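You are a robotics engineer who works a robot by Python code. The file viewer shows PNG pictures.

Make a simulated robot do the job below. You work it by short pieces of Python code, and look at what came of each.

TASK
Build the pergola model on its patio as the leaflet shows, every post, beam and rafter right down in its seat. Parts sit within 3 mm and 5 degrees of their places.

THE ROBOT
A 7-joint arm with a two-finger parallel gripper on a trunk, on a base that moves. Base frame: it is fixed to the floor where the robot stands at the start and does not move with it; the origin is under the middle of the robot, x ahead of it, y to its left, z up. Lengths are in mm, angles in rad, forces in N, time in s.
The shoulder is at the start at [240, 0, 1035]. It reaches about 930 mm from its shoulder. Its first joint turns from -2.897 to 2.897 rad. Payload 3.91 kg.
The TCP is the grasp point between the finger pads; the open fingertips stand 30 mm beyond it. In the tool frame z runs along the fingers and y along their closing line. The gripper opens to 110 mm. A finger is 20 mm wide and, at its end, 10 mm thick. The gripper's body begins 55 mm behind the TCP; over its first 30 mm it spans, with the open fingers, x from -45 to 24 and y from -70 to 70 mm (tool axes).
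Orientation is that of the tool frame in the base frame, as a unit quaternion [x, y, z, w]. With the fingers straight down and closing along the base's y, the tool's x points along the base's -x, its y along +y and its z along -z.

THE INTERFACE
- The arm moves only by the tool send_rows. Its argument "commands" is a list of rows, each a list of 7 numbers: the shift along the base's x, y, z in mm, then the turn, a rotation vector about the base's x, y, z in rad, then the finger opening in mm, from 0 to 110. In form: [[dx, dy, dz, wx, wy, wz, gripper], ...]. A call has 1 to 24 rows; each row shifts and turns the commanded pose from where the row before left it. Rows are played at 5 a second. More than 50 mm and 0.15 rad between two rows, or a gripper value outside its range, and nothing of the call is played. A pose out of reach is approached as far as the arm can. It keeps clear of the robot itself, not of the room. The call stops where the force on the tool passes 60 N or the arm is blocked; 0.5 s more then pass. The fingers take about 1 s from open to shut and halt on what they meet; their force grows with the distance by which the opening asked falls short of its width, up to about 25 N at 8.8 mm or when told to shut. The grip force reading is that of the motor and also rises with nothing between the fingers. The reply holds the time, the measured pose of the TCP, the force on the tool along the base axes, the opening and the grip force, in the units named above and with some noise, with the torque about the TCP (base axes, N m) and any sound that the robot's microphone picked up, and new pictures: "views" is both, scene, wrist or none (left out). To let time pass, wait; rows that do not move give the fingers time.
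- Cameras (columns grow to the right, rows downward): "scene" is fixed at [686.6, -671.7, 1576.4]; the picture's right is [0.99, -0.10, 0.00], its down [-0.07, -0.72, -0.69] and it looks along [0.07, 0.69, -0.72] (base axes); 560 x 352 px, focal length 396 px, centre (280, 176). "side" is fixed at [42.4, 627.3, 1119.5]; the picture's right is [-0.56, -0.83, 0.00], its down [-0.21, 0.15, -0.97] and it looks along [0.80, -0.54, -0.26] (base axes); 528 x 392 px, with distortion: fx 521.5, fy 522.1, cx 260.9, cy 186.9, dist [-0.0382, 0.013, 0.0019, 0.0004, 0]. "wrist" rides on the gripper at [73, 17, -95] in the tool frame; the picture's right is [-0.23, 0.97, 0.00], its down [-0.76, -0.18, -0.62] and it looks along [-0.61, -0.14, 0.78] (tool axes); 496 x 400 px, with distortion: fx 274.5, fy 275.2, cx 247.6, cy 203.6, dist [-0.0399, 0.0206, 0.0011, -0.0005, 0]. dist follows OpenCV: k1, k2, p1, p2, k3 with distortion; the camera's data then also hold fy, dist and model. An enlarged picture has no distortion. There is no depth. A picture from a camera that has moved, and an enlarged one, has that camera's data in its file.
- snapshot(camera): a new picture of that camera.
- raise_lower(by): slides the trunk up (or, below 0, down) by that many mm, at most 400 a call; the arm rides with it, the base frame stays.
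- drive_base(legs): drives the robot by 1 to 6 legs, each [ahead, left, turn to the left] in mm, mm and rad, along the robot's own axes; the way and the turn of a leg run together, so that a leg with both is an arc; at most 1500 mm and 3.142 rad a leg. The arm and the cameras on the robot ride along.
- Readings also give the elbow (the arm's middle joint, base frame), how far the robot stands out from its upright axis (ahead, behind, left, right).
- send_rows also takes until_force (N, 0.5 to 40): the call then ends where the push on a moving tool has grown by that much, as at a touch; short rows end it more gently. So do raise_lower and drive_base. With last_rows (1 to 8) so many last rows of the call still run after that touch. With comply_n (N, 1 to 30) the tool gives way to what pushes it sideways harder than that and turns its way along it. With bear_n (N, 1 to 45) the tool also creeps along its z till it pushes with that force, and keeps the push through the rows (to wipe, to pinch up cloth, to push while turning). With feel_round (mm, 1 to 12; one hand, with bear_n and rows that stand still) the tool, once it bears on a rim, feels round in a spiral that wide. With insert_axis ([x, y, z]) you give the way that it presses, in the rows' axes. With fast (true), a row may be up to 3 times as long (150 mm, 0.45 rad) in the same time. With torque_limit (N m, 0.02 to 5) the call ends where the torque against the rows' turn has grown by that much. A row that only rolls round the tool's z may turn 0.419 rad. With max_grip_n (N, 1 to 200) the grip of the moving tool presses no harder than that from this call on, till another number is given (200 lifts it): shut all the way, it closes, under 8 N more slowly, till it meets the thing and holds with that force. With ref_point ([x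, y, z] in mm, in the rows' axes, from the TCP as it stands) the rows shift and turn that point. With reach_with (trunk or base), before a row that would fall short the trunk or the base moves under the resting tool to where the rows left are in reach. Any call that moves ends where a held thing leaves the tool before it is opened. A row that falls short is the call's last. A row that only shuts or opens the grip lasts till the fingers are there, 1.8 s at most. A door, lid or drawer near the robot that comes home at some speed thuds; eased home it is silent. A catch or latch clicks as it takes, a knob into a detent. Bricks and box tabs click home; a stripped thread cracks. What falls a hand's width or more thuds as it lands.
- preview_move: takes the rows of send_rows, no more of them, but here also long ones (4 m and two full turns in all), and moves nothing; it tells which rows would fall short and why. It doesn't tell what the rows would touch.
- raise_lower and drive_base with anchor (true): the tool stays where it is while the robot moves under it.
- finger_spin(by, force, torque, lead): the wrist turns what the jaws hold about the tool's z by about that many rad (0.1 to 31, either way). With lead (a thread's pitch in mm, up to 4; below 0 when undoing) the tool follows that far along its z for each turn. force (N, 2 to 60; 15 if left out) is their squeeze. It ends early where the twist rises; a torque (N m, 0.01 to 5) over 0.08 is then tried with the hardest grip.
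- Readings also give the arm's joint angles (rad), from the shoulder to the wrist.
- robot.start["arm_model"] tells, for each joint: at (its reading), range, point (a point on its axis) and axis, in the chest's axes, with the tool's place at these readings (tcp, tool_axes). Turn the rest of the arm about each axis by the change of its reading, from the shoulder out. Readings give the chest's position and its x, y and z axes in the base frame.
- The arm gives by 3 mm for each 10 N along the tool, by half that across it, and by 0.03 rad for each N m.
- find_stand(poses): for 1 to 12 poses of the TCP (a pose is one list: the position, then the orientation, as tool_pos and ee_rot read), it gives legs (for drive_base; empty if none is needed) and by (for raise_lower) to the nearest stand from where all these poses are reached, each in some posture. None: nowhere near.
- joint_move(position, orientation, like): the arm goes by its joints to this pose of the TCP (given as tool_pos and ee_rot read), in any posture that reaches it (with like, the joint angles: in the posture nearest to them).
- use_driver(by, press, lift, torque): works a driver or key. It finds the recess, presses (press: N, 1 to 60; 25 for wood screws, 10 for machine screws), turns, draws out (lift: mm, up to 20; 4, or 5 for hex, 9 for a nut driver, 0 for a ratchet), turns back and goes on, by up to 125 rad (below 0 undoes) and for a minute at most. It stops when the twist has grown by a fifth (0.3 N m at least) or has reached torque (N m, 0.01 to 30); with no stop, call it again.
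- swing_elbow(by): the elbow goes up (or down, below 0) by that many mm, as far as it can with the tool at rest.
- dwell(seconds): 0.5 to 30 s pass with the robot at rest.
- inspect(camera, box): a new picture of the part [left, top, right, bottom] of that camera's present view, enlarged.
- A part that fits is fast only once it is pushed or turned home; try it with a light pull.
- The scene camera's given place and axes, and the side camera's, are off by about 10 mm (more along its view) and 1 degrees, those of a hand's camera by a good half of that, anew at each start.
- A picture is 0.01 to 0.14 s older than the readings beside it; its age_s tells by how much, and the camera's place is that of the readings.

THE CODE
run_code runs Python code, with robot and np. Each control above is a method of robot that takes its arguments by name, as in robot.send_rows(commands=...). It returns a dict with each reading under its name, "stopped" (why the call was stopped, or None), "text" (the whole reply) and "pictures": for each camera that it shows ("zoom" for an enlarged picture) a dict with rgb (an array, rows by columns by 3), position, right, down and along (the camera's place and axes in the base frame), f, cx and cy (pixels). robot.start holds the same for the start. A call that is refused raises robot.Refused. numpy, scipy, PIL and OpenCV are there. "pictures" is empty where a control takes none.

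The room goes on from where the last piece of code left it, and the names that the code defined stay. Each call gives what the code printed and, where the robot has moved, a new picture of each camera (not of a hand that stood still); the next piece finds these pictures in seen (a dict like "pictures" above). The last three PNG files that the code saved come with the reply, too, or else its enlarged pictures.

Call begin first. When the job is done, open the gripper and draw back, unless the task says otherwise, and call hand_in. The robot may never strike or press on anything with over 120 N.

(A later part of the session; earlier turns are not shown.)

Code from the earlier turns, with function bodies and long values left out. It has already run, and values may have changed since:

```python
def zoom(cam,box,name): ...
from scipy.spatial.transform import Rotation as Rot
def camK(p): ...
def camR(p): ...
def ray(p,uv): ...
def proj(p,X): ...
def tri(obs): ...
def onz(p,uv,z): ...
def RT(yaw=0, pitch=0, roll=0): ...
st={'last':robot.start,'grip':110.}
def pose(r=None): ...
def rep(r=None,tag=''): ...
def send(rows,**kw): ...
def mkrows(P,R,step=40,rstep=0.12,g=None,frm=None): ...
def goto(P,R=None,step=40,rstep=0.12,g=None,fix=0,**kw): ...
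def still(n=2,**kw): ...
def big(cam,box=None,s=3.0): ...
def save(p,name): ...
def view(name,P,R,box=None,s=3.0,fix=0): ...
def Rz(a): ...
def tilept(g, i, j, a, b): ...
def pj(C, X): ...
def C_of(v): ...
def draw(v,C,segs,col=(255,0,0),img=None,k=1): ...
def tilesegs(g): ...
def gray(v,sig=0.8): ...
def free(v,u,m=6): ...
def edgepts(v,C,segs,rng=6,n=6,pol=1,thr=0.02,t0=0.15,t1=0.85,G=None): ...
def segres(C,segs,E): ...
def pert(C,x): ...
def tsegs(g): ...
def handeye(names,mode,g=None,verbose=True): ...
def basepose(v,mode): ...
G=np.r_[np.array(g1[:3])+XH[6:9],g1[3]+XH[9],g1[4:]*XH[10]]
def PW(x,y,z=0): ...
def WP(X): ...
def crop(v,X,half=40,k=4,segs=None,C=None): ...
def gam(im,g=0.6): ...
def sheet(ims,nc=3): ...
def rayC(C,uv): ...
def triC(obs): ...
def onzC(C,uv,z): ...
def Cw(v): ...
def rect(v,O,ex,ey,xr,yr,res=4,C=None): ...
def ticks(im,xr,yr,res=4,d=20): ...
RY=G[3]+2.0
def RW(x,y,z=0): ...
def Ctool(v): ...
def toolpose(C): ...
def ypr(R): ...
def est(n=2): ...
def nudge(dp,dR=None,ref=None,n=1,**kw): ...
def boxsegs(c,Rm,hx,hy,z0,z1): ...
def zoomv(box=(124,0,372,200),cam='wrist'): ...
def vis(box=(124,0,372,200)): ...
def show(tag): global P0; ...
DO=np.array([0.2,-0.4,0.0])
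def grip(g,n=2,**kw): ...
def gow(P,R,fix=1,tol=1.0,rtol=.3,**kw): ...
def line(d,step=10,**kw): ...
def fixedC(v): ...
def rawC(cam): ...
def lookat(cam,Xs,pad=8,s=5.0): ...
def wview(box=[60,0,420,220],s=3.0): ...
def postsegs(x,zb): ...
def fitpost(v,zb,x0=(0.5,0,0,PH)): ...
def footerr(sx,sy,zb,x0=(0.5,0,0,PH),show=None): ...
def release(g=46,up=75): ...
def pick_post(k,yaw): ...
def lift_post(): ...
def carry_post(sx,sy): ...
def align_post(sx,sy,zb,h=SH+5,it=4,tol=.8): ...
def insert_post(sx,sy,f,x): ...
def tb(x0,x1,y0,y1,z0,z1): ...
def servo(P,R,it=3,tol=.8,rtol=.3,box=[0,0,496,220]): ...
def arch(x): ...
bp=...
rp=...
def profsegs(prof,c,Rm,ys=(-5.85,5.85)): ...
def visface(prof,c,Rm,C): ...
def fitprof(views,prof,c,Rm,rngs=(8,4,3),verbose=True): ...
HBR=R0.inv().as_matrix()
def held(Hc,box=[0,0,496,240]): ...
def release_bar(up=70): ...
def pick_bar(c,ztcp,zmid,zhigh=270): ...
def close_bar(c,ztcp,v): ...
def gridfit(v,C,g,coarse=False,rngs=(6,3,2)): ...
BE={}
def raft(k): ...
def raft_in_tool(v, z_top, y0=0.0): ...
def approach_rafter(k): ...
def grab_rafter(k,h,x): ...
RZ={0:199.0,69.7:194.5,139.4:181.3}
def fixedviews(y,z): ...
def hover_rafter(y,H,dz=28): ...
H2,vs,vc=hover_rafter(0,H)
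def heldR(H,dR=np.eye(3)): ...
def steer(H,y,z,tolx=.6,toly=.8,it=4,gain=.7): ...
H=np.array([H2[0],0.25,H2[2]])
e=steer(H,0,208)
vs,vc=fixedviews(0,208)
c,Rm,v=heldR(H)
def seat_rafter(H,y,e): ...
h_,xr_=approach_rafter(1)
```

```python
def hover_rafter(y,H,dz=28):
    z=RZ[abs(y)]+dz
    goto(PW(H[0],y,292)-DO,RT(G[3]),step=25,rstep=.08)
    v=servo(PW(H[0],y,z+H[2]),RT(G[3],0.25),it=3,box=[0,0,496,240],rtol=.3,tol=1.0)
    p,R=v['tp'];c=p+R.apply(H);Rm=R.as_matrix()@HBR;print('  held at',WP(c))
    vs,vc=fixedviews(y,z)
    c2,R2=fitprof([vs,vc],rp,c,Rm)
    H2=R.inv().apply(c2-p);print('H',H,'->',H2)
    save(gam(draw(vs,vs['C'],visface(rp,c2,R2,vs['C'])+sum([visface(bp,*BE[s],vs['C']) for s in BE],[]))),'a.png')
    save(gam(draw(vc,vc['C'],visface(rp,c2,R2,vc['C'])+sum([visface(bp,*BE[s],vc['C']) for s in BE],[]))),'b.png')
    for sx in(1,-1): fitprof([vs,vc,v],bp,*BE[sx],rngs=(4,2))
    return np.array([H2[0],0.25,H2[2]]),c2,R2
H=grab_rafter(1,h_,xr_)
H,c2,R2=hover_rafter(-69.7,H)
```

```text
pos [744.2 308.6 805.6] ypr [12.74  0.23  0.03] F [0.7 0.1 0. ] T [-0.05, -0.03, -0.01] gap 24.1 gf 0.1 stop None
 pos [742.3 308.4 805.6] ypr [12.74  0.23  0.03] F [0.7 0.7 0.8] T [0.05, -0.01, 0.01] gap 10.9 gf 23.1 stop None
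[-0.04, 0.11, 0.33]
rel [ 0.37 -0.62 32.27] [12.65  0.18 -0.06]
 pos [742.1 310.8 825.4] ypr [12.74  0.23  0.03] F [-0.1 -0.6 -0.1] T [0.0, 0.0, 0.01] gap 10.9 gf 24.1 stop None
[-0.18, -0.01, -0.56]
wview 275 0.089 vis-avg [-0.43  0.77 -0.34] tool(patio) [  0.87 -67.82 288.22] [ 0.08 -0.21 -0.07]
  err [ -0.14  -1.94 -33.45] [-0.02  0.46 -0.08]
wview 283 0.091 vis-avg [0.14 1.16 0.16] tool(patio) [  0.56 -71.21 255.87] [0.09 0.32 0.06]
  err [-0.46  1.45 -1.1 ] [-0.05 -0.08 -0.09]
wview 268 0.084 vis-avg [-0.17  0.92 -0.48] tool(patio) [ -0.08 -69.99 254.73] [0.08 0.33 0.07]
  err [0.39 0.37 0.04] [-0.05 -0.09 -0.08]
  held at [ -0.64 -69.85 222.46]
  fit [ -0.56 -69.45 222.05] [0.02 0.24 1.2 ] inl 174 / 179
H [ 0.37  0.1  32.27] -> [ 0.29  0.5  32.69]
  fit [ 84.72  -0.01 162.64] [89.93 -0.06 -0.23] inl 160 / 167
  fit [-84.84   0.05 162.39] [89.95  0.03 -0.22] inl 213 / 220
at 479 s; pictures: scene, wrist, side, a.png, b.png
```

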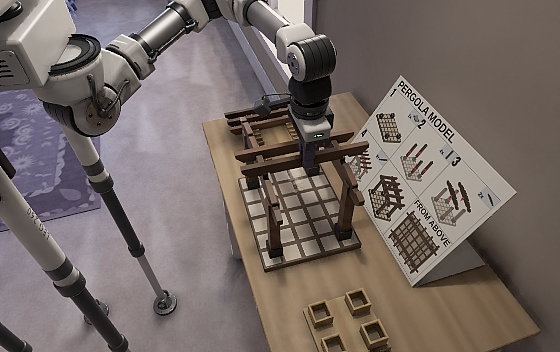

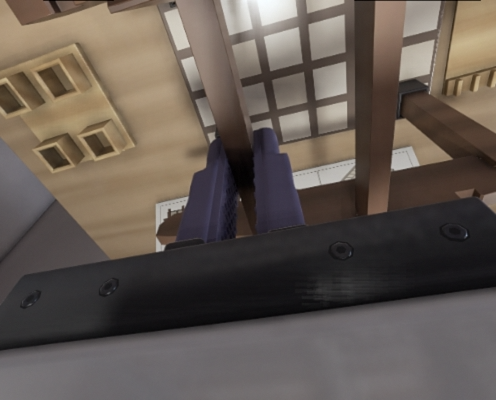

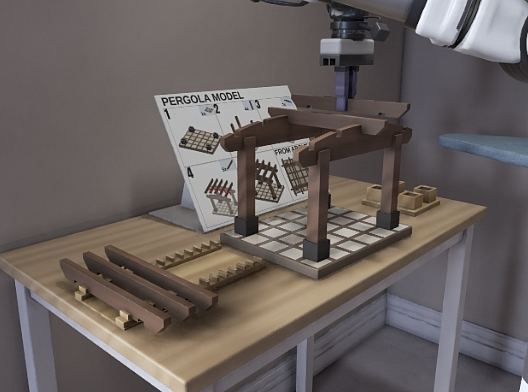

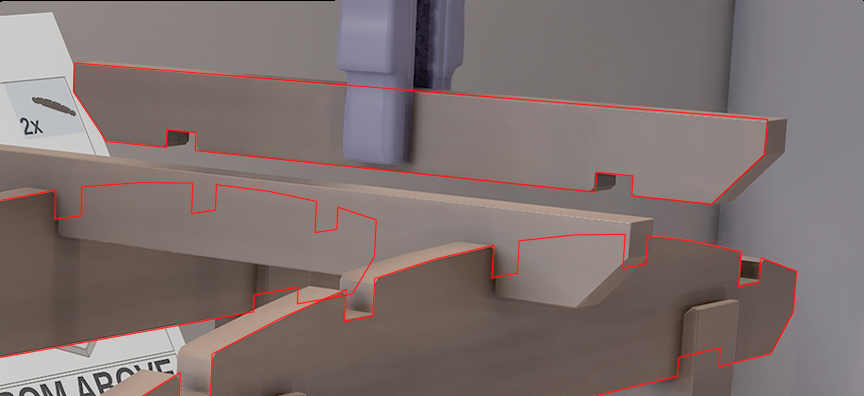

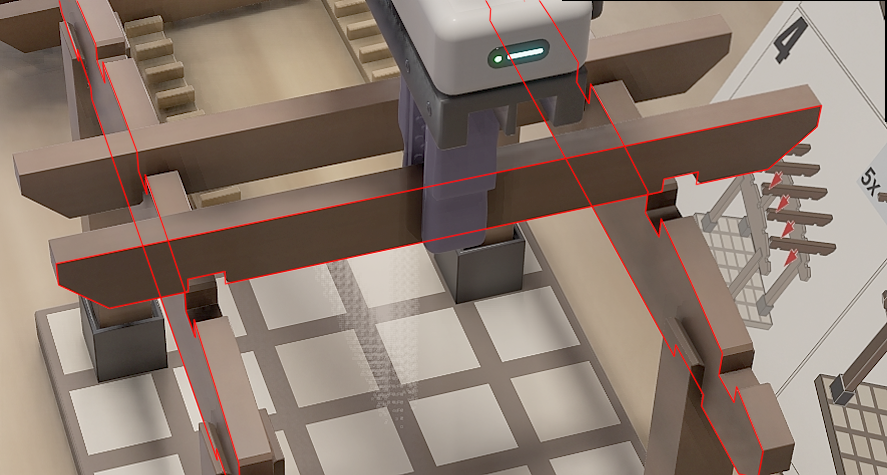

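```python
def place_rafter(H,y,c2):
    z=RZ[abs(y)];e=np.array([0,y,z+19.5])-WP(c2);e[:2]*=.6
    r=line(Rz(G[3])@e,step=3,until_force=3);assert not r['stopped'];still(2)
    e=steer(H,y,z+19.5,tolx=.9)
    r=line(Rz(G[3])@np.array([e[0]*.5,e[1]*.5,e[2]-10]),step=1.5,until_force=3);rep();assert not r['stopped'];still(3);print(st['last']['mean force'])
    e=steer(H,y,z+9.5)
    r=line(Rz(G[3])@np.array([e[0]*.4,e[1]*.4,e[2]-13.5]),step=1.2,until_force=3);rep();still(4);print(st['last']['mean force'],st['last']['wrist_torque'])
    c,Rm,v=heldR(H);vs,vc=fixedviews(y,z);c2,R2=fitprof([vs,vc],rp,c,Rm)
    save(gam(vs['rgb']),'a.png');save(gam(vc['rgb']),'b.png')
    ok=abs(WP(c2)[2]-z-.3)<1.2 and abs(Rot.from_matrix(Rz(-G[3])@R2).as_euler('ZYX',degrees=True)[1])<.7
    print('seated',ok);return ok
ok=place_rafter(H,-69.7,c2)
if ok:
    release_bar(80);h_,xr_=approach_rafter(2)
```

```text
wview 278 0.084 vis-avg [-0.51  0.59  0.24] tool(patio) [  1.38 -69.35 246.22] [0.08 0.34 0.08]
  held at [  0.9  -69.06 213.53] [0.08 0.34 0.08]
wview 281 0.092 vis-avg [ 0.15  1.72 -0.34] tool(patio) [  0.14 -70.06 246.1 ] [0.08 0.33 0.07]
  held at [ -0.34 -69.77 213.42] [0.08 0.33 0.07]
 pos [ 780.4  -73.9 1020.2] ypr [10.78  0.33  0.15] F [ 0.1  0.3 -1. ] T [0.01, 0.02, 0.02] gap 10.9 gf 23.4 stop None
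[-0.07, -0.34, -0.49]
wview 271 0.085 vis-avg [-0.13  0.45 -0.56] tool(patio) [  0.34 -71.19 238.46] [0.08 0.33 0.07]
  held at [ -0.14 -70.9  205.77] [0.08 0.33 0.07]
wview 270 0.076 vis-avg [-0.12  1.03 -0.03] tool(patio) [  0.63 -70.24 238.26] [0.08 0.33 0.07]
  held at [  0.16 -69.95 205.58] [0.08 0.33 0.07]
 pos [ 780.6  -71.9 1009.4] ypr [10.78  0.33  0.15] F [ 0.  -0.5  0.4] T [0.01, -0.09, -0.02] gap 10.9 gf 23.4 stop stopped in row 10: the force on the tool changed by as much as was asked; the commanded pose now lies on the row's line, as far along as the tool got
[-0.56, -0.46, 0.2] [0.01, -0.02, -0.01]
wview 268 0.08 vis-avg [-0.55 -0.79  0.06] tool(patio) [  0.82 -69.3  227.92] [0.07 0.24 0.06]
  held at [  0.4  -69.02 195.23] [0.07 0.24 0.06]
  fit [  0.49 -68.47 194.89] [-0.05  0.06  1.11] inl 120 / 125
seated True
released pos [ 781.2  -71.2 1090.6] ypr [10.78  0.33  0.15] F [-0.1  0.5  1. ] T [-0.02, 0.0, -0.02] gap 23.9 gf 0.1 stop None
wview 246 0.097 vis-avg [ 0.18  0.19 -0.06] tool(patio) [ 31.77 350.57 287.02] [1.88 0.08 0.01]
  err [0.82 0.88 2.98] [ 0.01 -0.08  0.12]
wview 247 0.101 vis-avg [ 1.15 -0.38 -0.11] tool(patio) [ 34.01 350.92 291.1 ] [1.88 0.07 0.01]
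  err [-1.32  0.13 -1.1 ] [ 0.01 -0.07  0.12]
 pos [731.8 345.7 842.8] ypr [12.63  0.11  0.01] F [0.7 0.6 0.3] T [0.02, 0.01, 0.02] gap 23.9 gf 0.1 stop None
  by readings [-2.77  0.77 44.5 ] [12.69  0.12  0.01]
  rafter y 1.6 yaw 0.19 inl 23 / 27
at 509 s; pictures: scene, wrist, side, a.png, b.png, c.png
```

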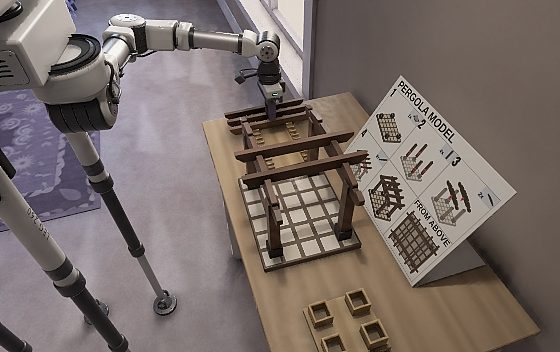

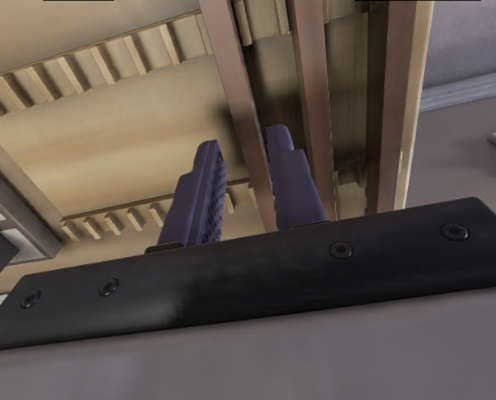

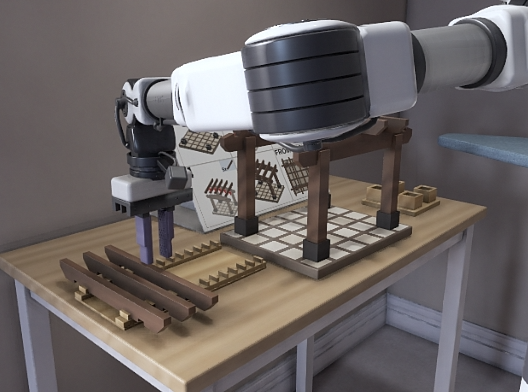

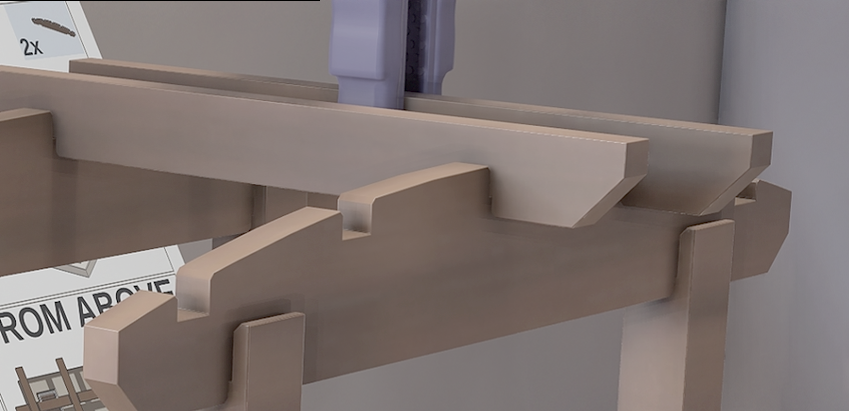

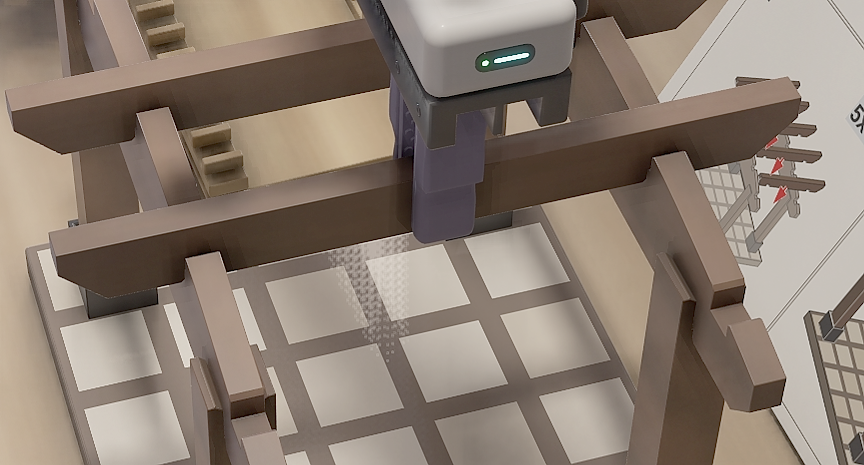

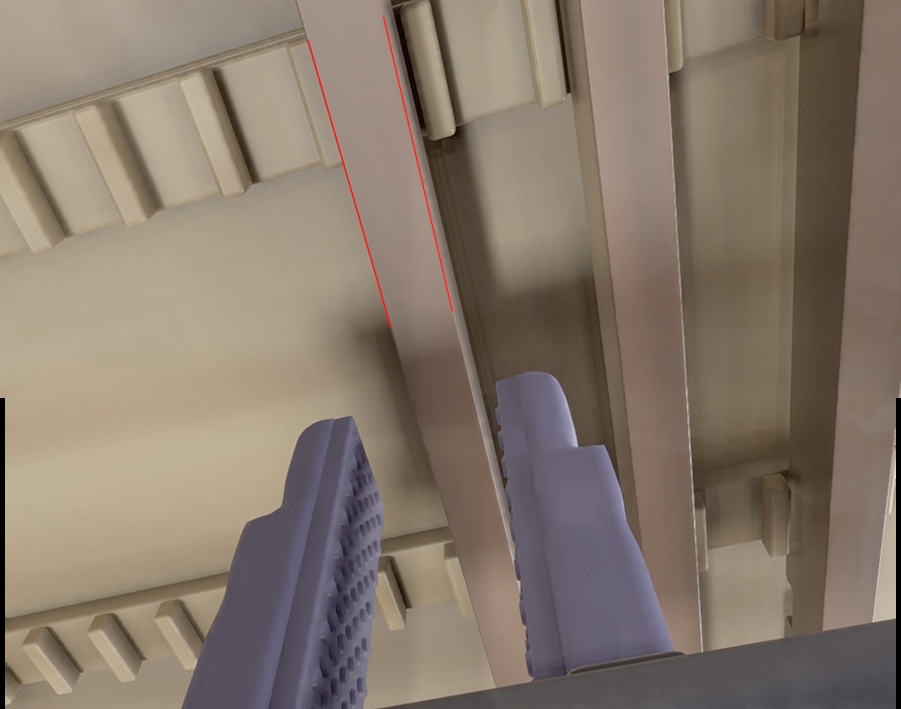

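```python
H=grab_rafter(2,h_,xr_)
H,c2,R2=hover_rafter(-139.4,H,dz=42)
```

```text
pos [731.9 349.9 805.5] ypr [12.63  0.11  0.01] F [0.2 0.7 0.2] T [0.01, 0.03, -0.02] gap 23.9 gf 0.0 stop None
 pos [731.9 349.9 805.6] ypr [12.63  0.11  0.01] F [-0.1  0.3 -0.7] T [0.01, 0.03, 0.01] gap 11.0 gf 23.6 stop None
[-0.1, 0.31, 0.23]
rel [-1.09 -2.89 33.3 ] [12.71  0.11 -0.01]
 pos [733.  347.8 824.2] ypr [12.63  0.11  0.01] F [ 0.4 -0.5 -0.9] T [0.03, -0.01, -0.01] gap 11.0 gf 23.9 stop None
[0.01, 0.18, -0.41]
wview 282 0.08 vis-avg [-0.66 -0.36 -0.86] tool(patio) [   0.79 -139.2   289.6 ] [ 0.14 -0.22 -0.03]
  err [ -1.81  -0.55 -33.  ] [-0.06  0.47 -0.14]
wview 308 0.083 vis-avg [-0.14  0.43 -0.1 ] tool(patio) [  -2.3  -140.08  257.86] [0.15 0.3  0.12]
  err [ 1.06  0.9  -1.26] [-0.11 -0.07 -0.15]
wview 302 0.082 vis-avg [-0.12  0.15 -0.15] tool(patio) [  -2.   -139.11  256.73] [0.15 0.3  0.12]
  err [ 0.95 -0.12 -0.12] [-0.11 -0.08 -0.15]
  held at [  -1.09 -138.93  223.42]
  fit [  -1.51 -138.49  223.36] [0.04 0.25 1.2 ] inl 177 / 183
H [-1.09  0.1  33.3 ] -> [-0.68  0.55 33.36]
  fit [ 84.74   0.39 163.16] [90.03 -0.34 -0.11] inl 95 / 99
  fit [-85.04   0.25 162.44] [89.95  0.04  0.  ] inl 148 / 154
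at 536 s; pictures: scene, wrist, side, a.png, b.png
```

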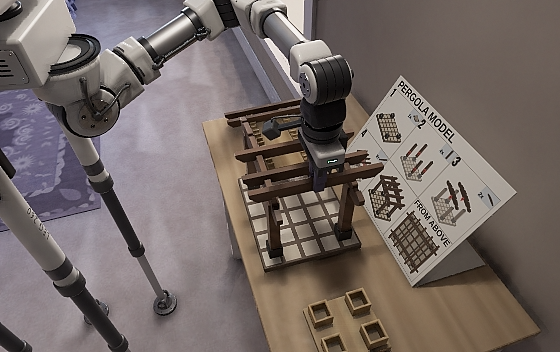

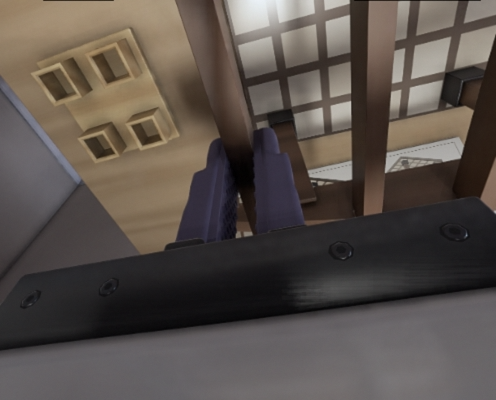

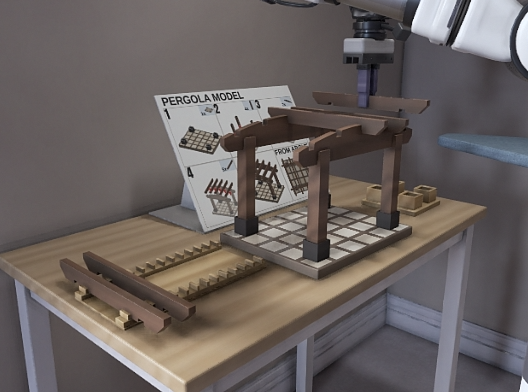

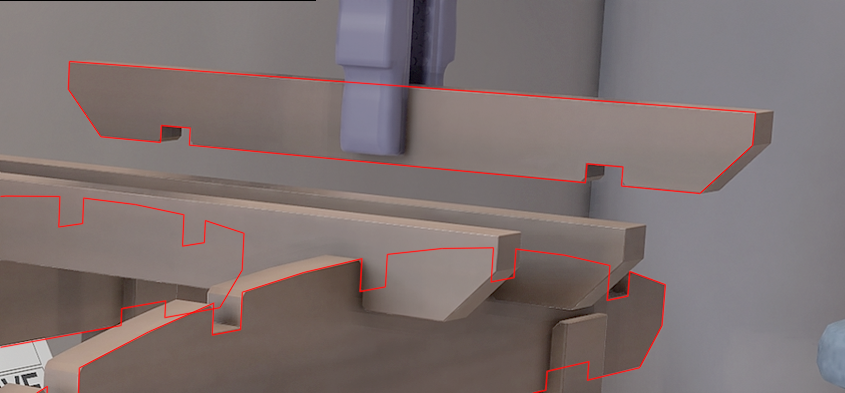

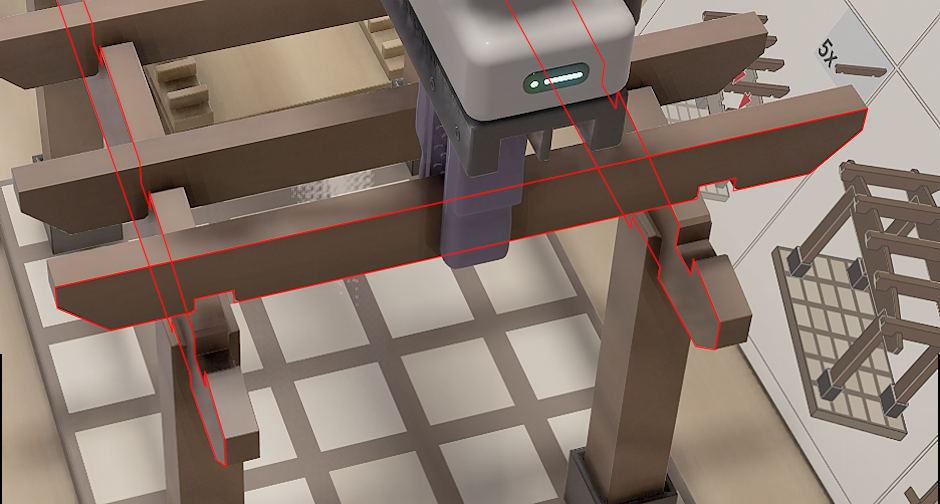

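```python
ok=place_rafter(H,-139.4,c2)
if ok:
    release_bar(90);h_,xr_=approach_rafter(3);print(st['last']['joint angles'],st['last']['elbow'])
```

```text
wview 277 0.077 vis-avg [-0.65  0.96 -0.88] tool(patio) [  -1.45 -140.27  235.4 ] [0.16 0.31 0.12]
  held at [  -0.96 -139.95  202.03] [0.16 0.31 0.12]
wview 276 0.084 vis-avg [-1.69  0.73 -0.4 ] tool(patio) [  -0.49 -140.6   235.19] [0.15 0.31 0.12]
  held at [   0.   -140.28  201.83] [0.15 0.31 0.12]
wview 276 0.083 vis-avg [-0.01  1.08  0.79] tool(patio) [  -0.21 -139.61  235.05] [0.15 0.31 0.12]
  held at [   0.28 -139.29  201.68] [0.15 0.31 0.12]
 pos [ 792.  -142.1 1002.9] ypr [10.78  0.34  0.03] F [ 0.8 -0.3 -0.4] T [-0.03, -0.01, -0.01] gap 11.0 gf 23.8 stop None
[0.32, -0.61, -0.66]
wview 262 0.08 vis-avg [-0.04  0.88  0.87] tool(patio) [  -0.33 -138.57  223.13] [0.14 0.31 0.1 ]
  held at [   0.16 -138.26  189.77] [0.14 0.31 0.1 ]
wview 261 0.078 vis-avg [-0.85  1.11 -0.42] tool(patio) [  -0.3 -138.7  223.9] [0.16 0.32 0.1 ]
  held at [   0.19 -138.39  190.53] [0.16 0.32 0.1 ]
wview 262 0.078 vis-avg [-0.88  1.11 -0.41] tool(patio) [  -0.33 -138.7   223.91] [0.15 0.32 0.1 ]
  held at [   0.16 -138.39  190.54] [0.15 0.32 0.1 ]
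wview 260 0.086 vis-avg [-0.57  0.82  0.83] tool(patio) [   0.38 -139.9   223.68] [0.14 0.31 0.14]
  held at [   0.87 -139.57  190.32] [0.14 0.31 0.14]
 pos [ 794.1 -143.6  997.4] ypr [10.9   0.22  0.14] F [0.3 0.  0.4] T [0.03, -0.09, 0.01] gap 11.0 gf 23.5 stop stopped in row 10: the force on the tool changed by as much as was asked; the commanded pose now lies on the row's line, as far along as the tool got
[-0.2, 0.57, 0.35] [0.04, -0.07, 0.01]
wview 243 0.088 vis-avg [-1.3   0.77 -0.44] tool(patio) [  -0.47 -141.21  215.46] [0.17 0.18 0.13]
  held at [   0.1  -140.88  182.1 ] [0.17 0.18 0.13]
  fit [   0.09 -139.92  180.99] [0.43 0.57 0.82] inl 102 / 122
seated True
released pos [ 791.2 -142.9 1084.1] ypr [10.91  0.26 -0.32] F [-0.4  0.3 -0.2] T [0.0, -0.01, -0.02] gap 24.0 gf 0.1 stop None
wview 156 0.09 vis-avg [ 0.64 -0.67  0.58] tool(patio) [ 35.03 390.43 290.83] [ 1.95 -0.22  0.21]
  err [-3.74 -0.07 -0.83] [-0.25  0.17  0.04]
wview 167 0.1 vis-avg [ 0.58 -0.72  0.03] tool(patio) [ 31.15 390.42 290.78] [ 1.96 -0.23  0.21]
  err [ 0.07  0.67 -0.78] [-0.25  0.18  0.04]
 pos [721.6 386.5 842.5] ypr [12.74 -0.13  0.1 ] F [0.3 0.7 0.9] T [0.01, -0.01, 0.01] gap 24.0 gf 0.1 stop None
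  by readings [-3.46 -1.81 43.79] [12.74 -0.19  0.13]
  rafter y 0.21 yaw -0.3 inl 39 / 43
[-1.658, 1.452, 1.693, 1.67, 1.705, 1.459, 2.896] [360.4, 358.7, 1089.4]
at 572 s; pictures: scene, wrist, side, a.png, b.png, c.png
```

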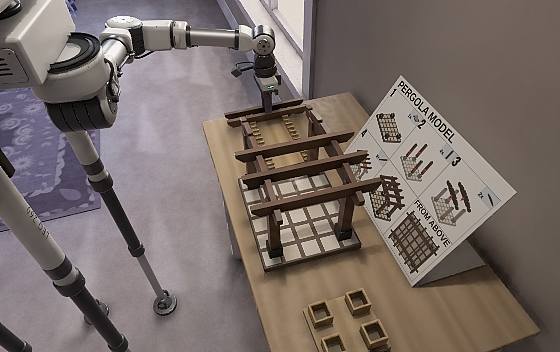

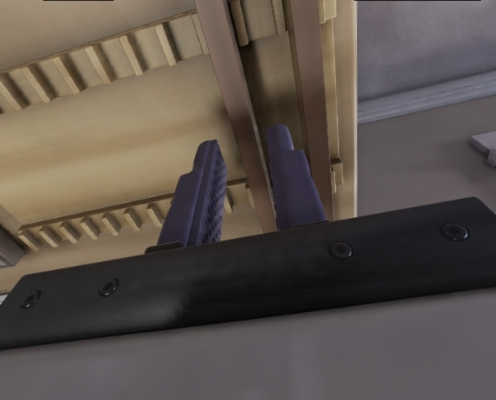

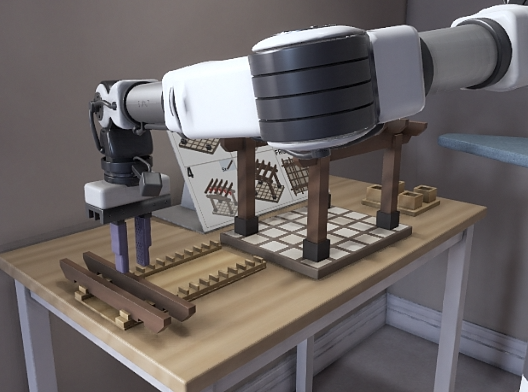

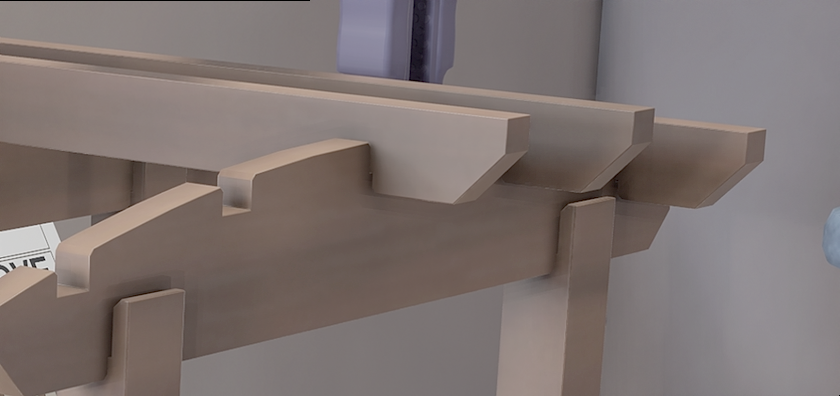

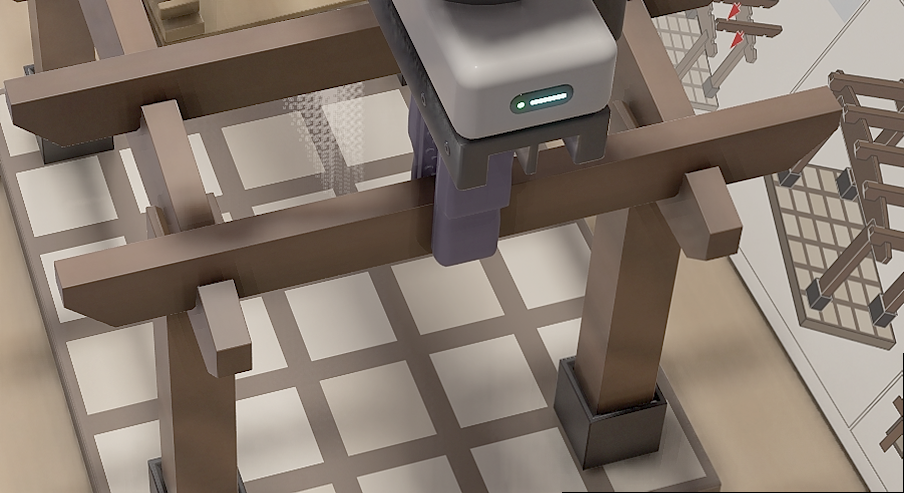

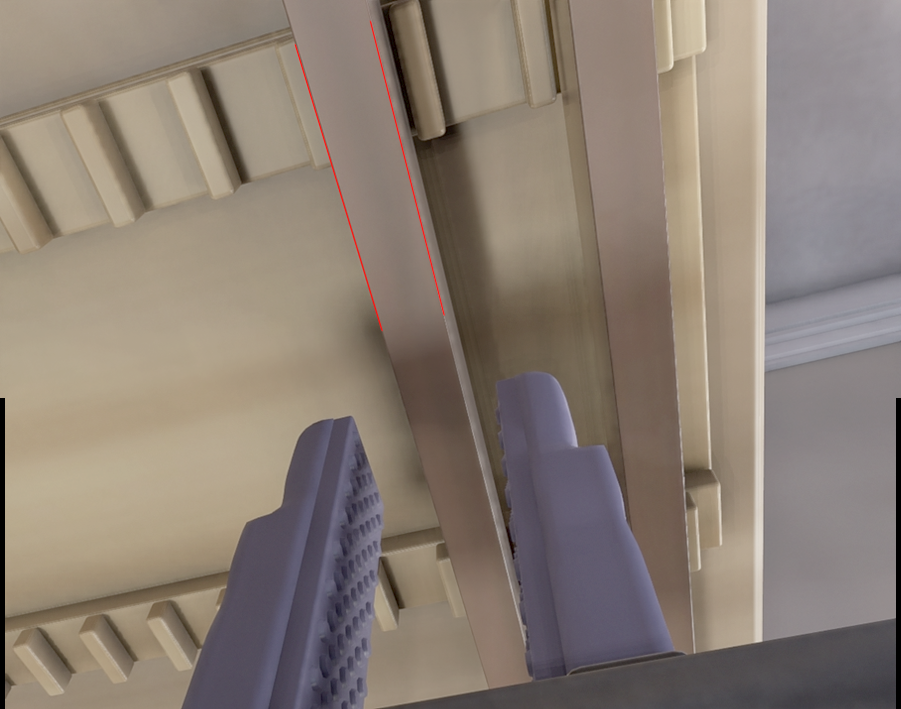

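```python
h_[0]*=1.8
H=grab_rafter(3,h_,xr_)
H,c2,R2=hover_rafter(69.7,H,dz=36)
```

```text
pos [724.3 386.5 805.1] ypr [12.74 -0.13  0.1 ] F [ 0.  -0.7  0.3] T [-0.03, 0.02, 0.0] gap 24.0 gf 0.0 stop None
 pos [724.4 386.4 804.9] ypr [12.74 -0.13  0.1 ] F [0.1 0.4 0.9] T [-0.02, 0.01, 0.01] gap 11.0 gf 23.5 stop None
[0.2, -0.15, 0.25]
rel [-0.11 -0.94 32.07] [12.75 -0.18  0.15]
 pos [723.8 384.6 825.3] ypr [12.74 -0.13  0.1 ] F [-0.3 -0.1 -1.2] T [0.01, -0.02, -0.01] gap 11.0 gf 23.9 stop None
[-0.06, -0.12, -0.46]
wview 340 0.081 vis-avg [-0.17 -0.46 -0.29] tool(patio) [ -2.48  69.67 290.61] [ 0.14 -0.14 -0.09]
  err [  2.32   0.48 -28.04] [ 0.01  0.4  -0.14]
wview 313 0.075 vis-avg [-0.07 -0.16  0.03] tool(patio) [  2.75  68.84 262.32] [0.14 0.37 0.05]
  err [-2.97  0.31  0.25] [-0.02 -0.13 -0.14]
wview 317 0.073 vis-avg [ 0.46 -0.48  0.27] tool(patio) [ -0.13  69.7  263.2 ] [0.14 0.38 0.05]
  err [ 0.01  0.   -0.63] [-0.03 -0.14 -0.14]
  held at [ -0.23  69.83 231.13]
  fit [ -0.74  70.35 230.34] [0.06 0.64 1.39] inl 165 / 168
H [-0.11  0.1  32.07] -> [ 0.4   0.62 32.86]
  fit [ 85.    -0.19 162.55] [89.99  0.02 -0.51] inl 203 / 210
  fit [-84.77   0.21 162.45] [89.93  0.1  -0.16] inl 128 / 131
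at 598 s; pictures: scene, wrist, side, a.png, b.png
```

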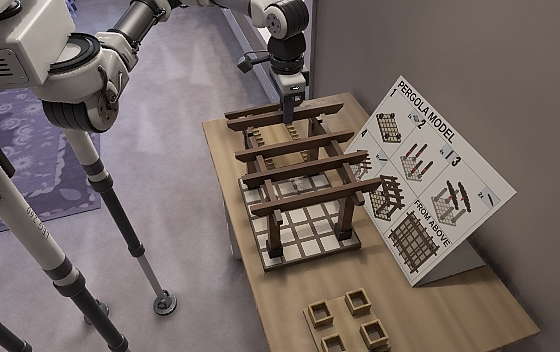

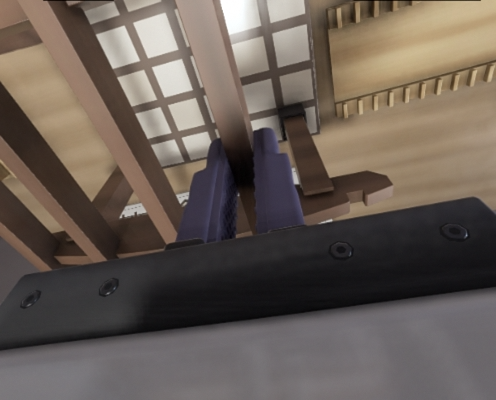

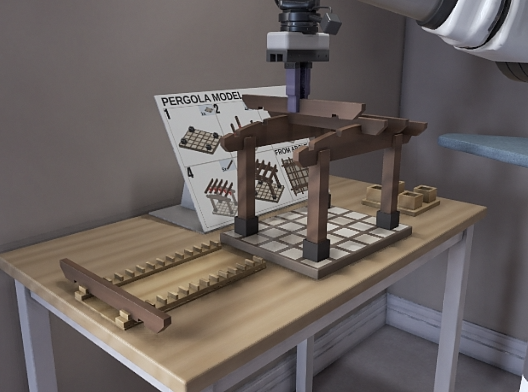

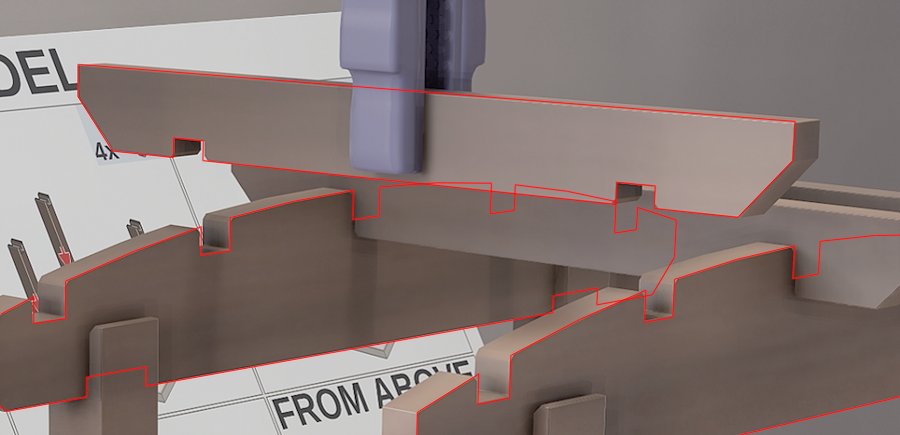

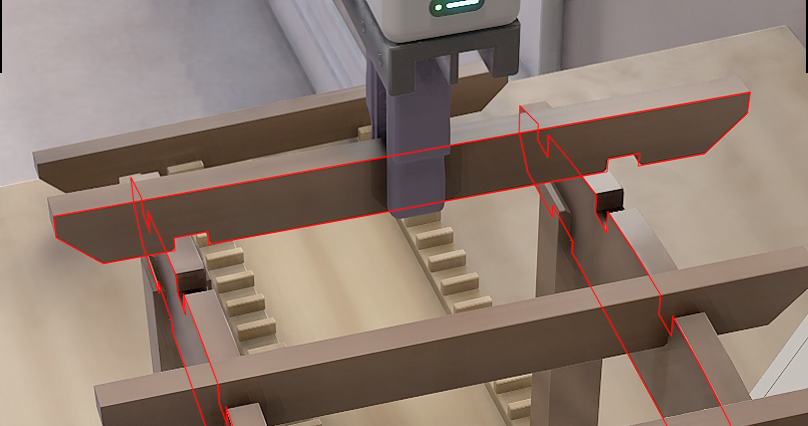

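```python
nudge([0,0,0],Rot.from_rotvec(Rz(G[3])@np.radians([0,-0.55,0])));still(2)
c2,Rm,v=heldR(H)
ok=place_rafter(H,69.7,c2)
if ok:
    release_bar(80);h_,xr_=approach_rafter(4);print(st['last']['joint angles'],st['last']['elbow'])
```

```text
wview 315 0.07 vis-avg [ 0.17 -0.38  0.24] tool(patio) [ -0.35  69.75 263.03] [ 0.14 -0.11 -0.09]
  held at [ -0.69  69.95 230.17] [ 0.14 -0.11 -0.09]
wview 343 0.069 vis-avg [-0.3  -0.4  -0.22] tool(patio) [  0.17  68.6  247.17] [ 0.14 -0.11 -0.08]
  held at [ -0.16  68.81 214.31] [ 0.14 -0.11 -0.08]
wview 343 0.07 vis-avg [-0.25 -0.39 -0.18] tool(patio) [  0.17  68.63 247.2 ] [ 0.14 -0.11 -0.07]
  held at [ -0.17  68.84 214.34] [ 0.14 -0.11 -0.07]
wview 345 0.07 vis-avg [-0.2  -0.2  -0.07] tool(patio) [  0.44  69.51 247.06] [ 0.16 -0.11 -0.06]
  held at [  0.1   69.73 214.2 ] [ 0.16 -0.11 -0.06]
 pos [ 754.4   65.6 1016.5] ypr [10.91  0.01 -0.11] F [0.  0.5 0.3] T [-0.02, 0.0, -0.04] gap 11.0 gf 24.7 stop None
[0.15, -0.1, -0.31]
wview 371 0.076 vis-avg [-0.17 -0.08 -0.43] tool(patio) [  0.71  70.78 236.15] [ 0.14 -0.09 -0.09]
  held at [  0.36  70.98 203.29] [ 0.14 -0.09 -0.09]
wview 370 0.069 vis-avg [-0.28  0.41  0.44] tool(patio) [  0.44  69.79 235.99] [ 0.14 -0.1  -0.09]
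  held at [  0.1   69.99 203.13] [ 0.14 -0.1  -0.09]
 pos [ 753.7   64.  1008.6] ypr [10.9  -0.1  -0.12] F [ 0.5 -1.2 -0.5] T [0.0, -0.05, -0.01] gap 11.0 gf 23.1 stop stopped in row 10: the force on the tool changed by as much as was asked; the commanded pose now lies on the row's line, as far along as the tool got
[0.59, -0.07, -0.22] [0.06, -0.06, -0.06]
wview 374 0.076 vis-avg [0.22 0.28 0.04] tool(patio) [ -0.49  69.52 228.02] [ 0.1  -0.22 -0.09]
  held at [ -0.76  69.71 195.16] [ 0.1  -0.22 -0.09]
  fit [ -0.76  69.92 195.11] [-0.02  0.04  0.82] inl 152 / 168
seated True
released pos [ 752.5   63.7 1087.8] ypr [10.9  -0.1  -0.12] F [ 0.1  1.3 -0.1] T [0.01, -0.01, -0.01] gap 24.0 gf 0.0 stop None
wview 96 0.101 vis-avg [ 0.68 -0.78 -0.38] tool(patio) [ 32.16 428.8  291.4 ] [ 1.5  -0.4   0.39]
  err [-2.57  1.69 -1.4 ] [-0.47  0.31  0.5 ]
wview 101 0.096 vis-avg [ 0.37 -0.83 -0.92] tool(patio) [ 29.98 430.71 289.86] [2.   0.23 0.05]
  err [-0.07  0.22  0.14] [ 0.   -0.24  0.  ]
 pos [715.2 428.2 841.6] ypr [12.74  0.34  0.04] F [-0.3  0.4  0.2] T [0.0, -0.01, -0.01] gap 24.0 gf 0.0 stop None
  by readings [ 0.21 -4.64 43.3 ] [12.73  0.17  0.08]
  rafter y -3.68 yaw -0.97 inl 11 / 11
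[-1.651, 1.489, 1.716, 1.548, 1.651, 1.429, 3.012] [365.7, 362.5, 1100.5]
at 630 s; pictures: scene, wrist, side, a.png, b.png, c.png
```

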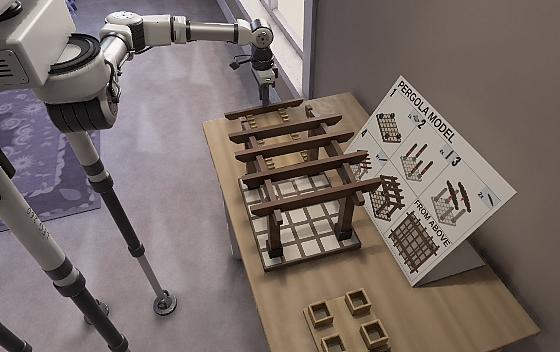

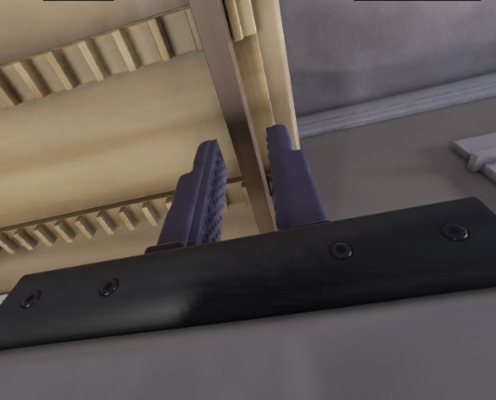

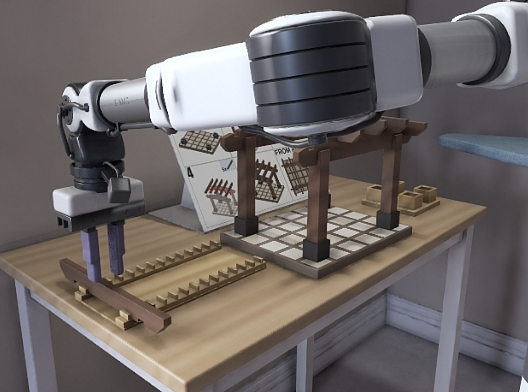

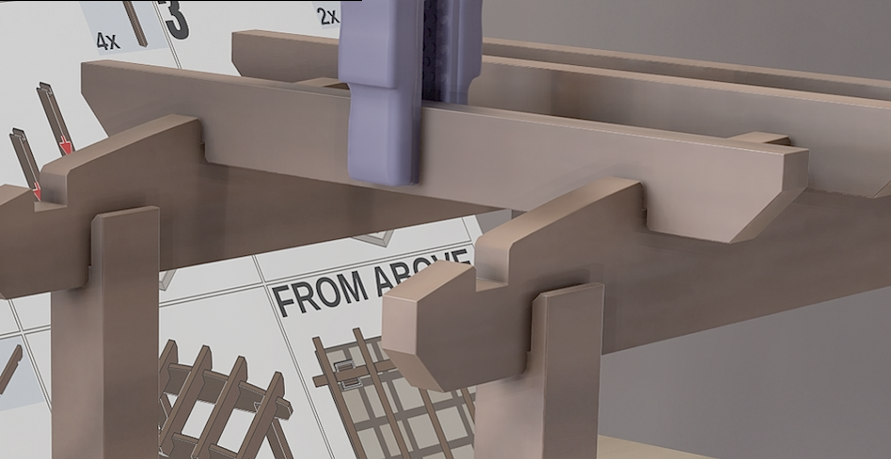

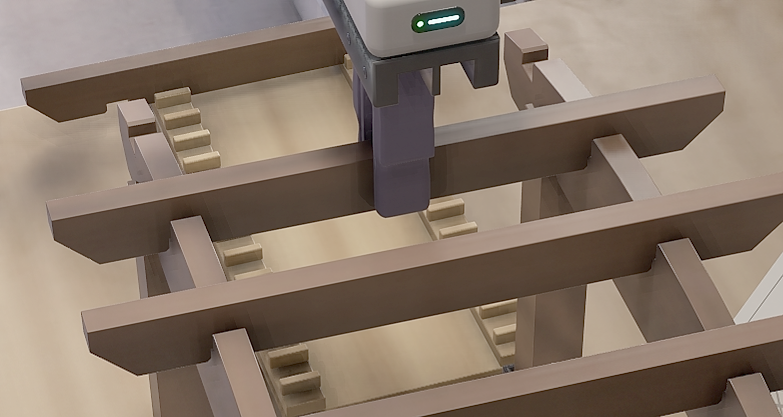

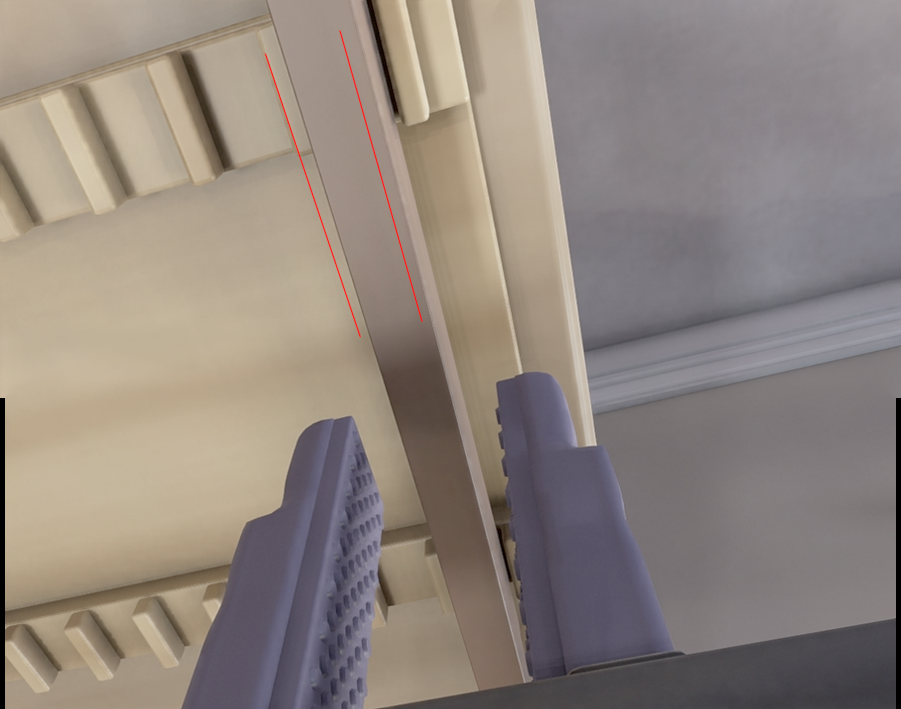

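```python
R=pose()[1];nudge(R.apply([0,-2.2,0]));still(3);rep()
v=big('wrist',[100,0,400,240]);v['C']=Cw(v);p,R=toolpose(v['C']);h_=R.inv().apply(raft(4)+[0,0,18]-p);print(h_,ypr(R))
xr_,sg=raft_in_tool(v,h_[2],0.)
save(gam(draw(v,Ctool(v),sg)),'c.png');print(st['last']['joint angles'])
print(robot.preview_move(commands=[[0,0,-12,0,0,0,24]]*3+[[0,0,40,0,0,0,24]]*7)['text'])
```

```text
pos [716.5 424.5 841.6] ypr [12.74  0.23  0.03] F [-0.4 -0.3 -0.3] T [0.02, -0.02, 0.05] gap 24.0 gf 0.0 stop None
[ 0.34 -0.52 42.9 ] [12.77  0.18  0.1 ]
  rafter y 1.66 yaw 0.12 inl 49 / 50
[-1.649, 1.491, 1.717, 1.559, 1.653, 1.429, 3.0]
every row is in reach
at 632 s; pictures: scene, wrist, side, c.png
```

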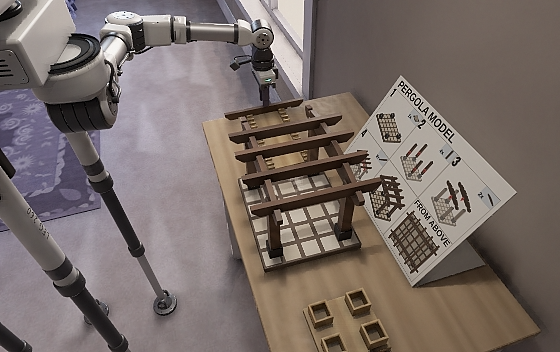

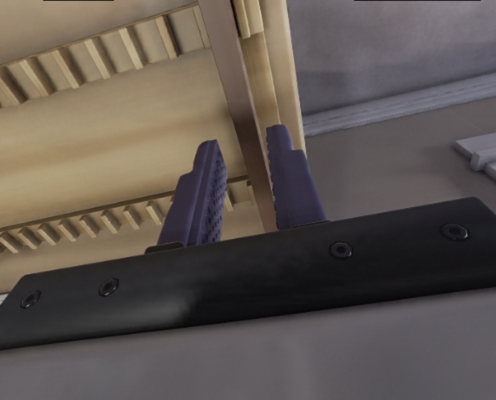

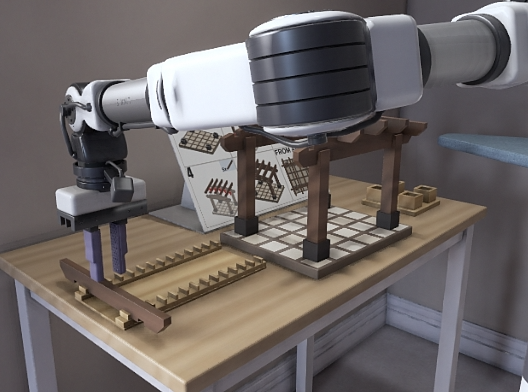

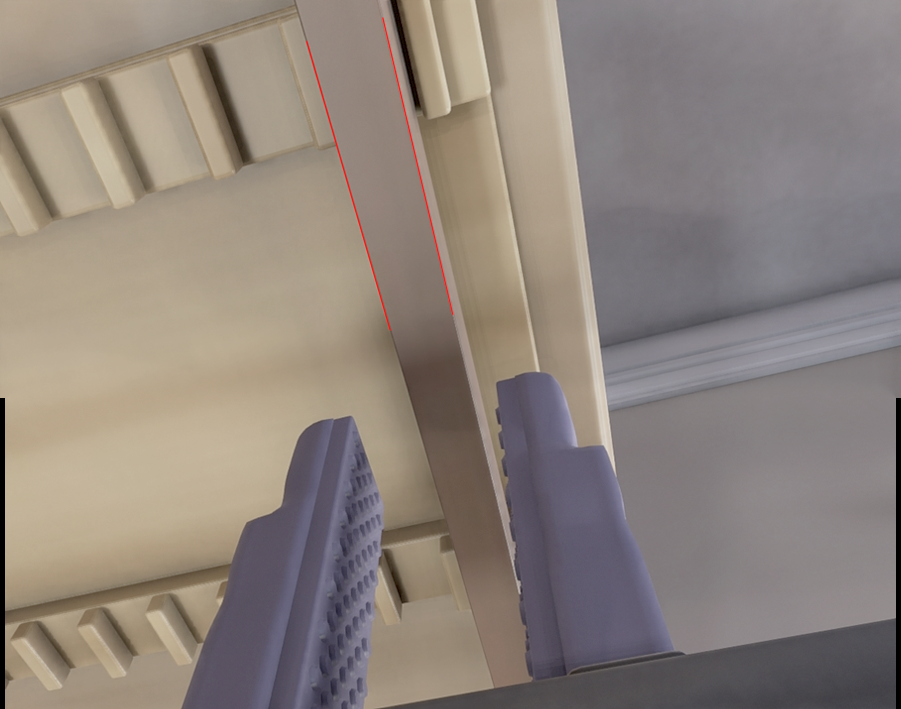

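```python
xr_[0]*=.7
H=grab_rafter(4,h_,xr_)
H,c2,R2=hover_rafter(139.4,H,dz=42)
```

```text
pos [715.5 426.8 805.5] ypr [12.74  0.34  0.04] F [ 0.4 -0.2  0. ] T [0.02, 0.01, 0.01] gap 24.0 gf 0.0 stop None
 pos [715.1 424.6 806. ] ypr [12.74  0.34  0.04] F [-0.5  0.7  0.5] T [0.0, -0.02, 0.0] gap 10.6 gf 23.7 stop None
[0.02, -0.5, 0.2]
rel [-0.44 -1.02 33.  ] [12.71  0.28 -0.01]
 pos [714.4 425.3 824.8] ypr [12.74  0.34  0.04] F [0.9 0.4 0.2] T [-0.03, 0.0, 0.04] gap 10.6 gf 23.8 stop None
[0.15, -0.06, -0.5]
wview 349 0.095 vis-avg [ 0.5  -0.36 -0.42] tool(patio) [ -2.44 139.85 290.47] [ 0.09 -0.23 -0.11]
  err [  2.05  -0.07 -34.17] [ 0.01  0.49 -0.09]
wview 344 0.085 vis-avg [ 0.03  0.02 -0.34] tool(patio) [  1.08 140.8  258.79] [0.09 0.26 0.01]
  err [-1.23 -1.66 -2.49] [-0.01 -0.01 -0.09]
wview 343 0.087 vis-avg [ 0.13  0.07 -0.29] tool(patio) [ -1.83 139.19 256.03] [ 0.09  0.26 -0.  ]
  err [1.33 0.47 0.27] [ 0.01 -0.01 -0.09]
  held at [ -1.54 139.29 223.03]
  fit [ -1.57 139.76 222.77] [-0.01  0.02  1.09] inl 173 / 179
H [-0.44  0.1  33.  ] -> [-0.41  0.57 33.26]
  fit [ 85.05  -0.22 162.61] [90.07  0.02 -0.59] inl 160 / 163
  fit [-84.68   0.25 162.75] [90.05  0.15 -0.25] inl 113 / 114
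at 657 s; pictures: scene, wrist, side, a.png, b.png
```

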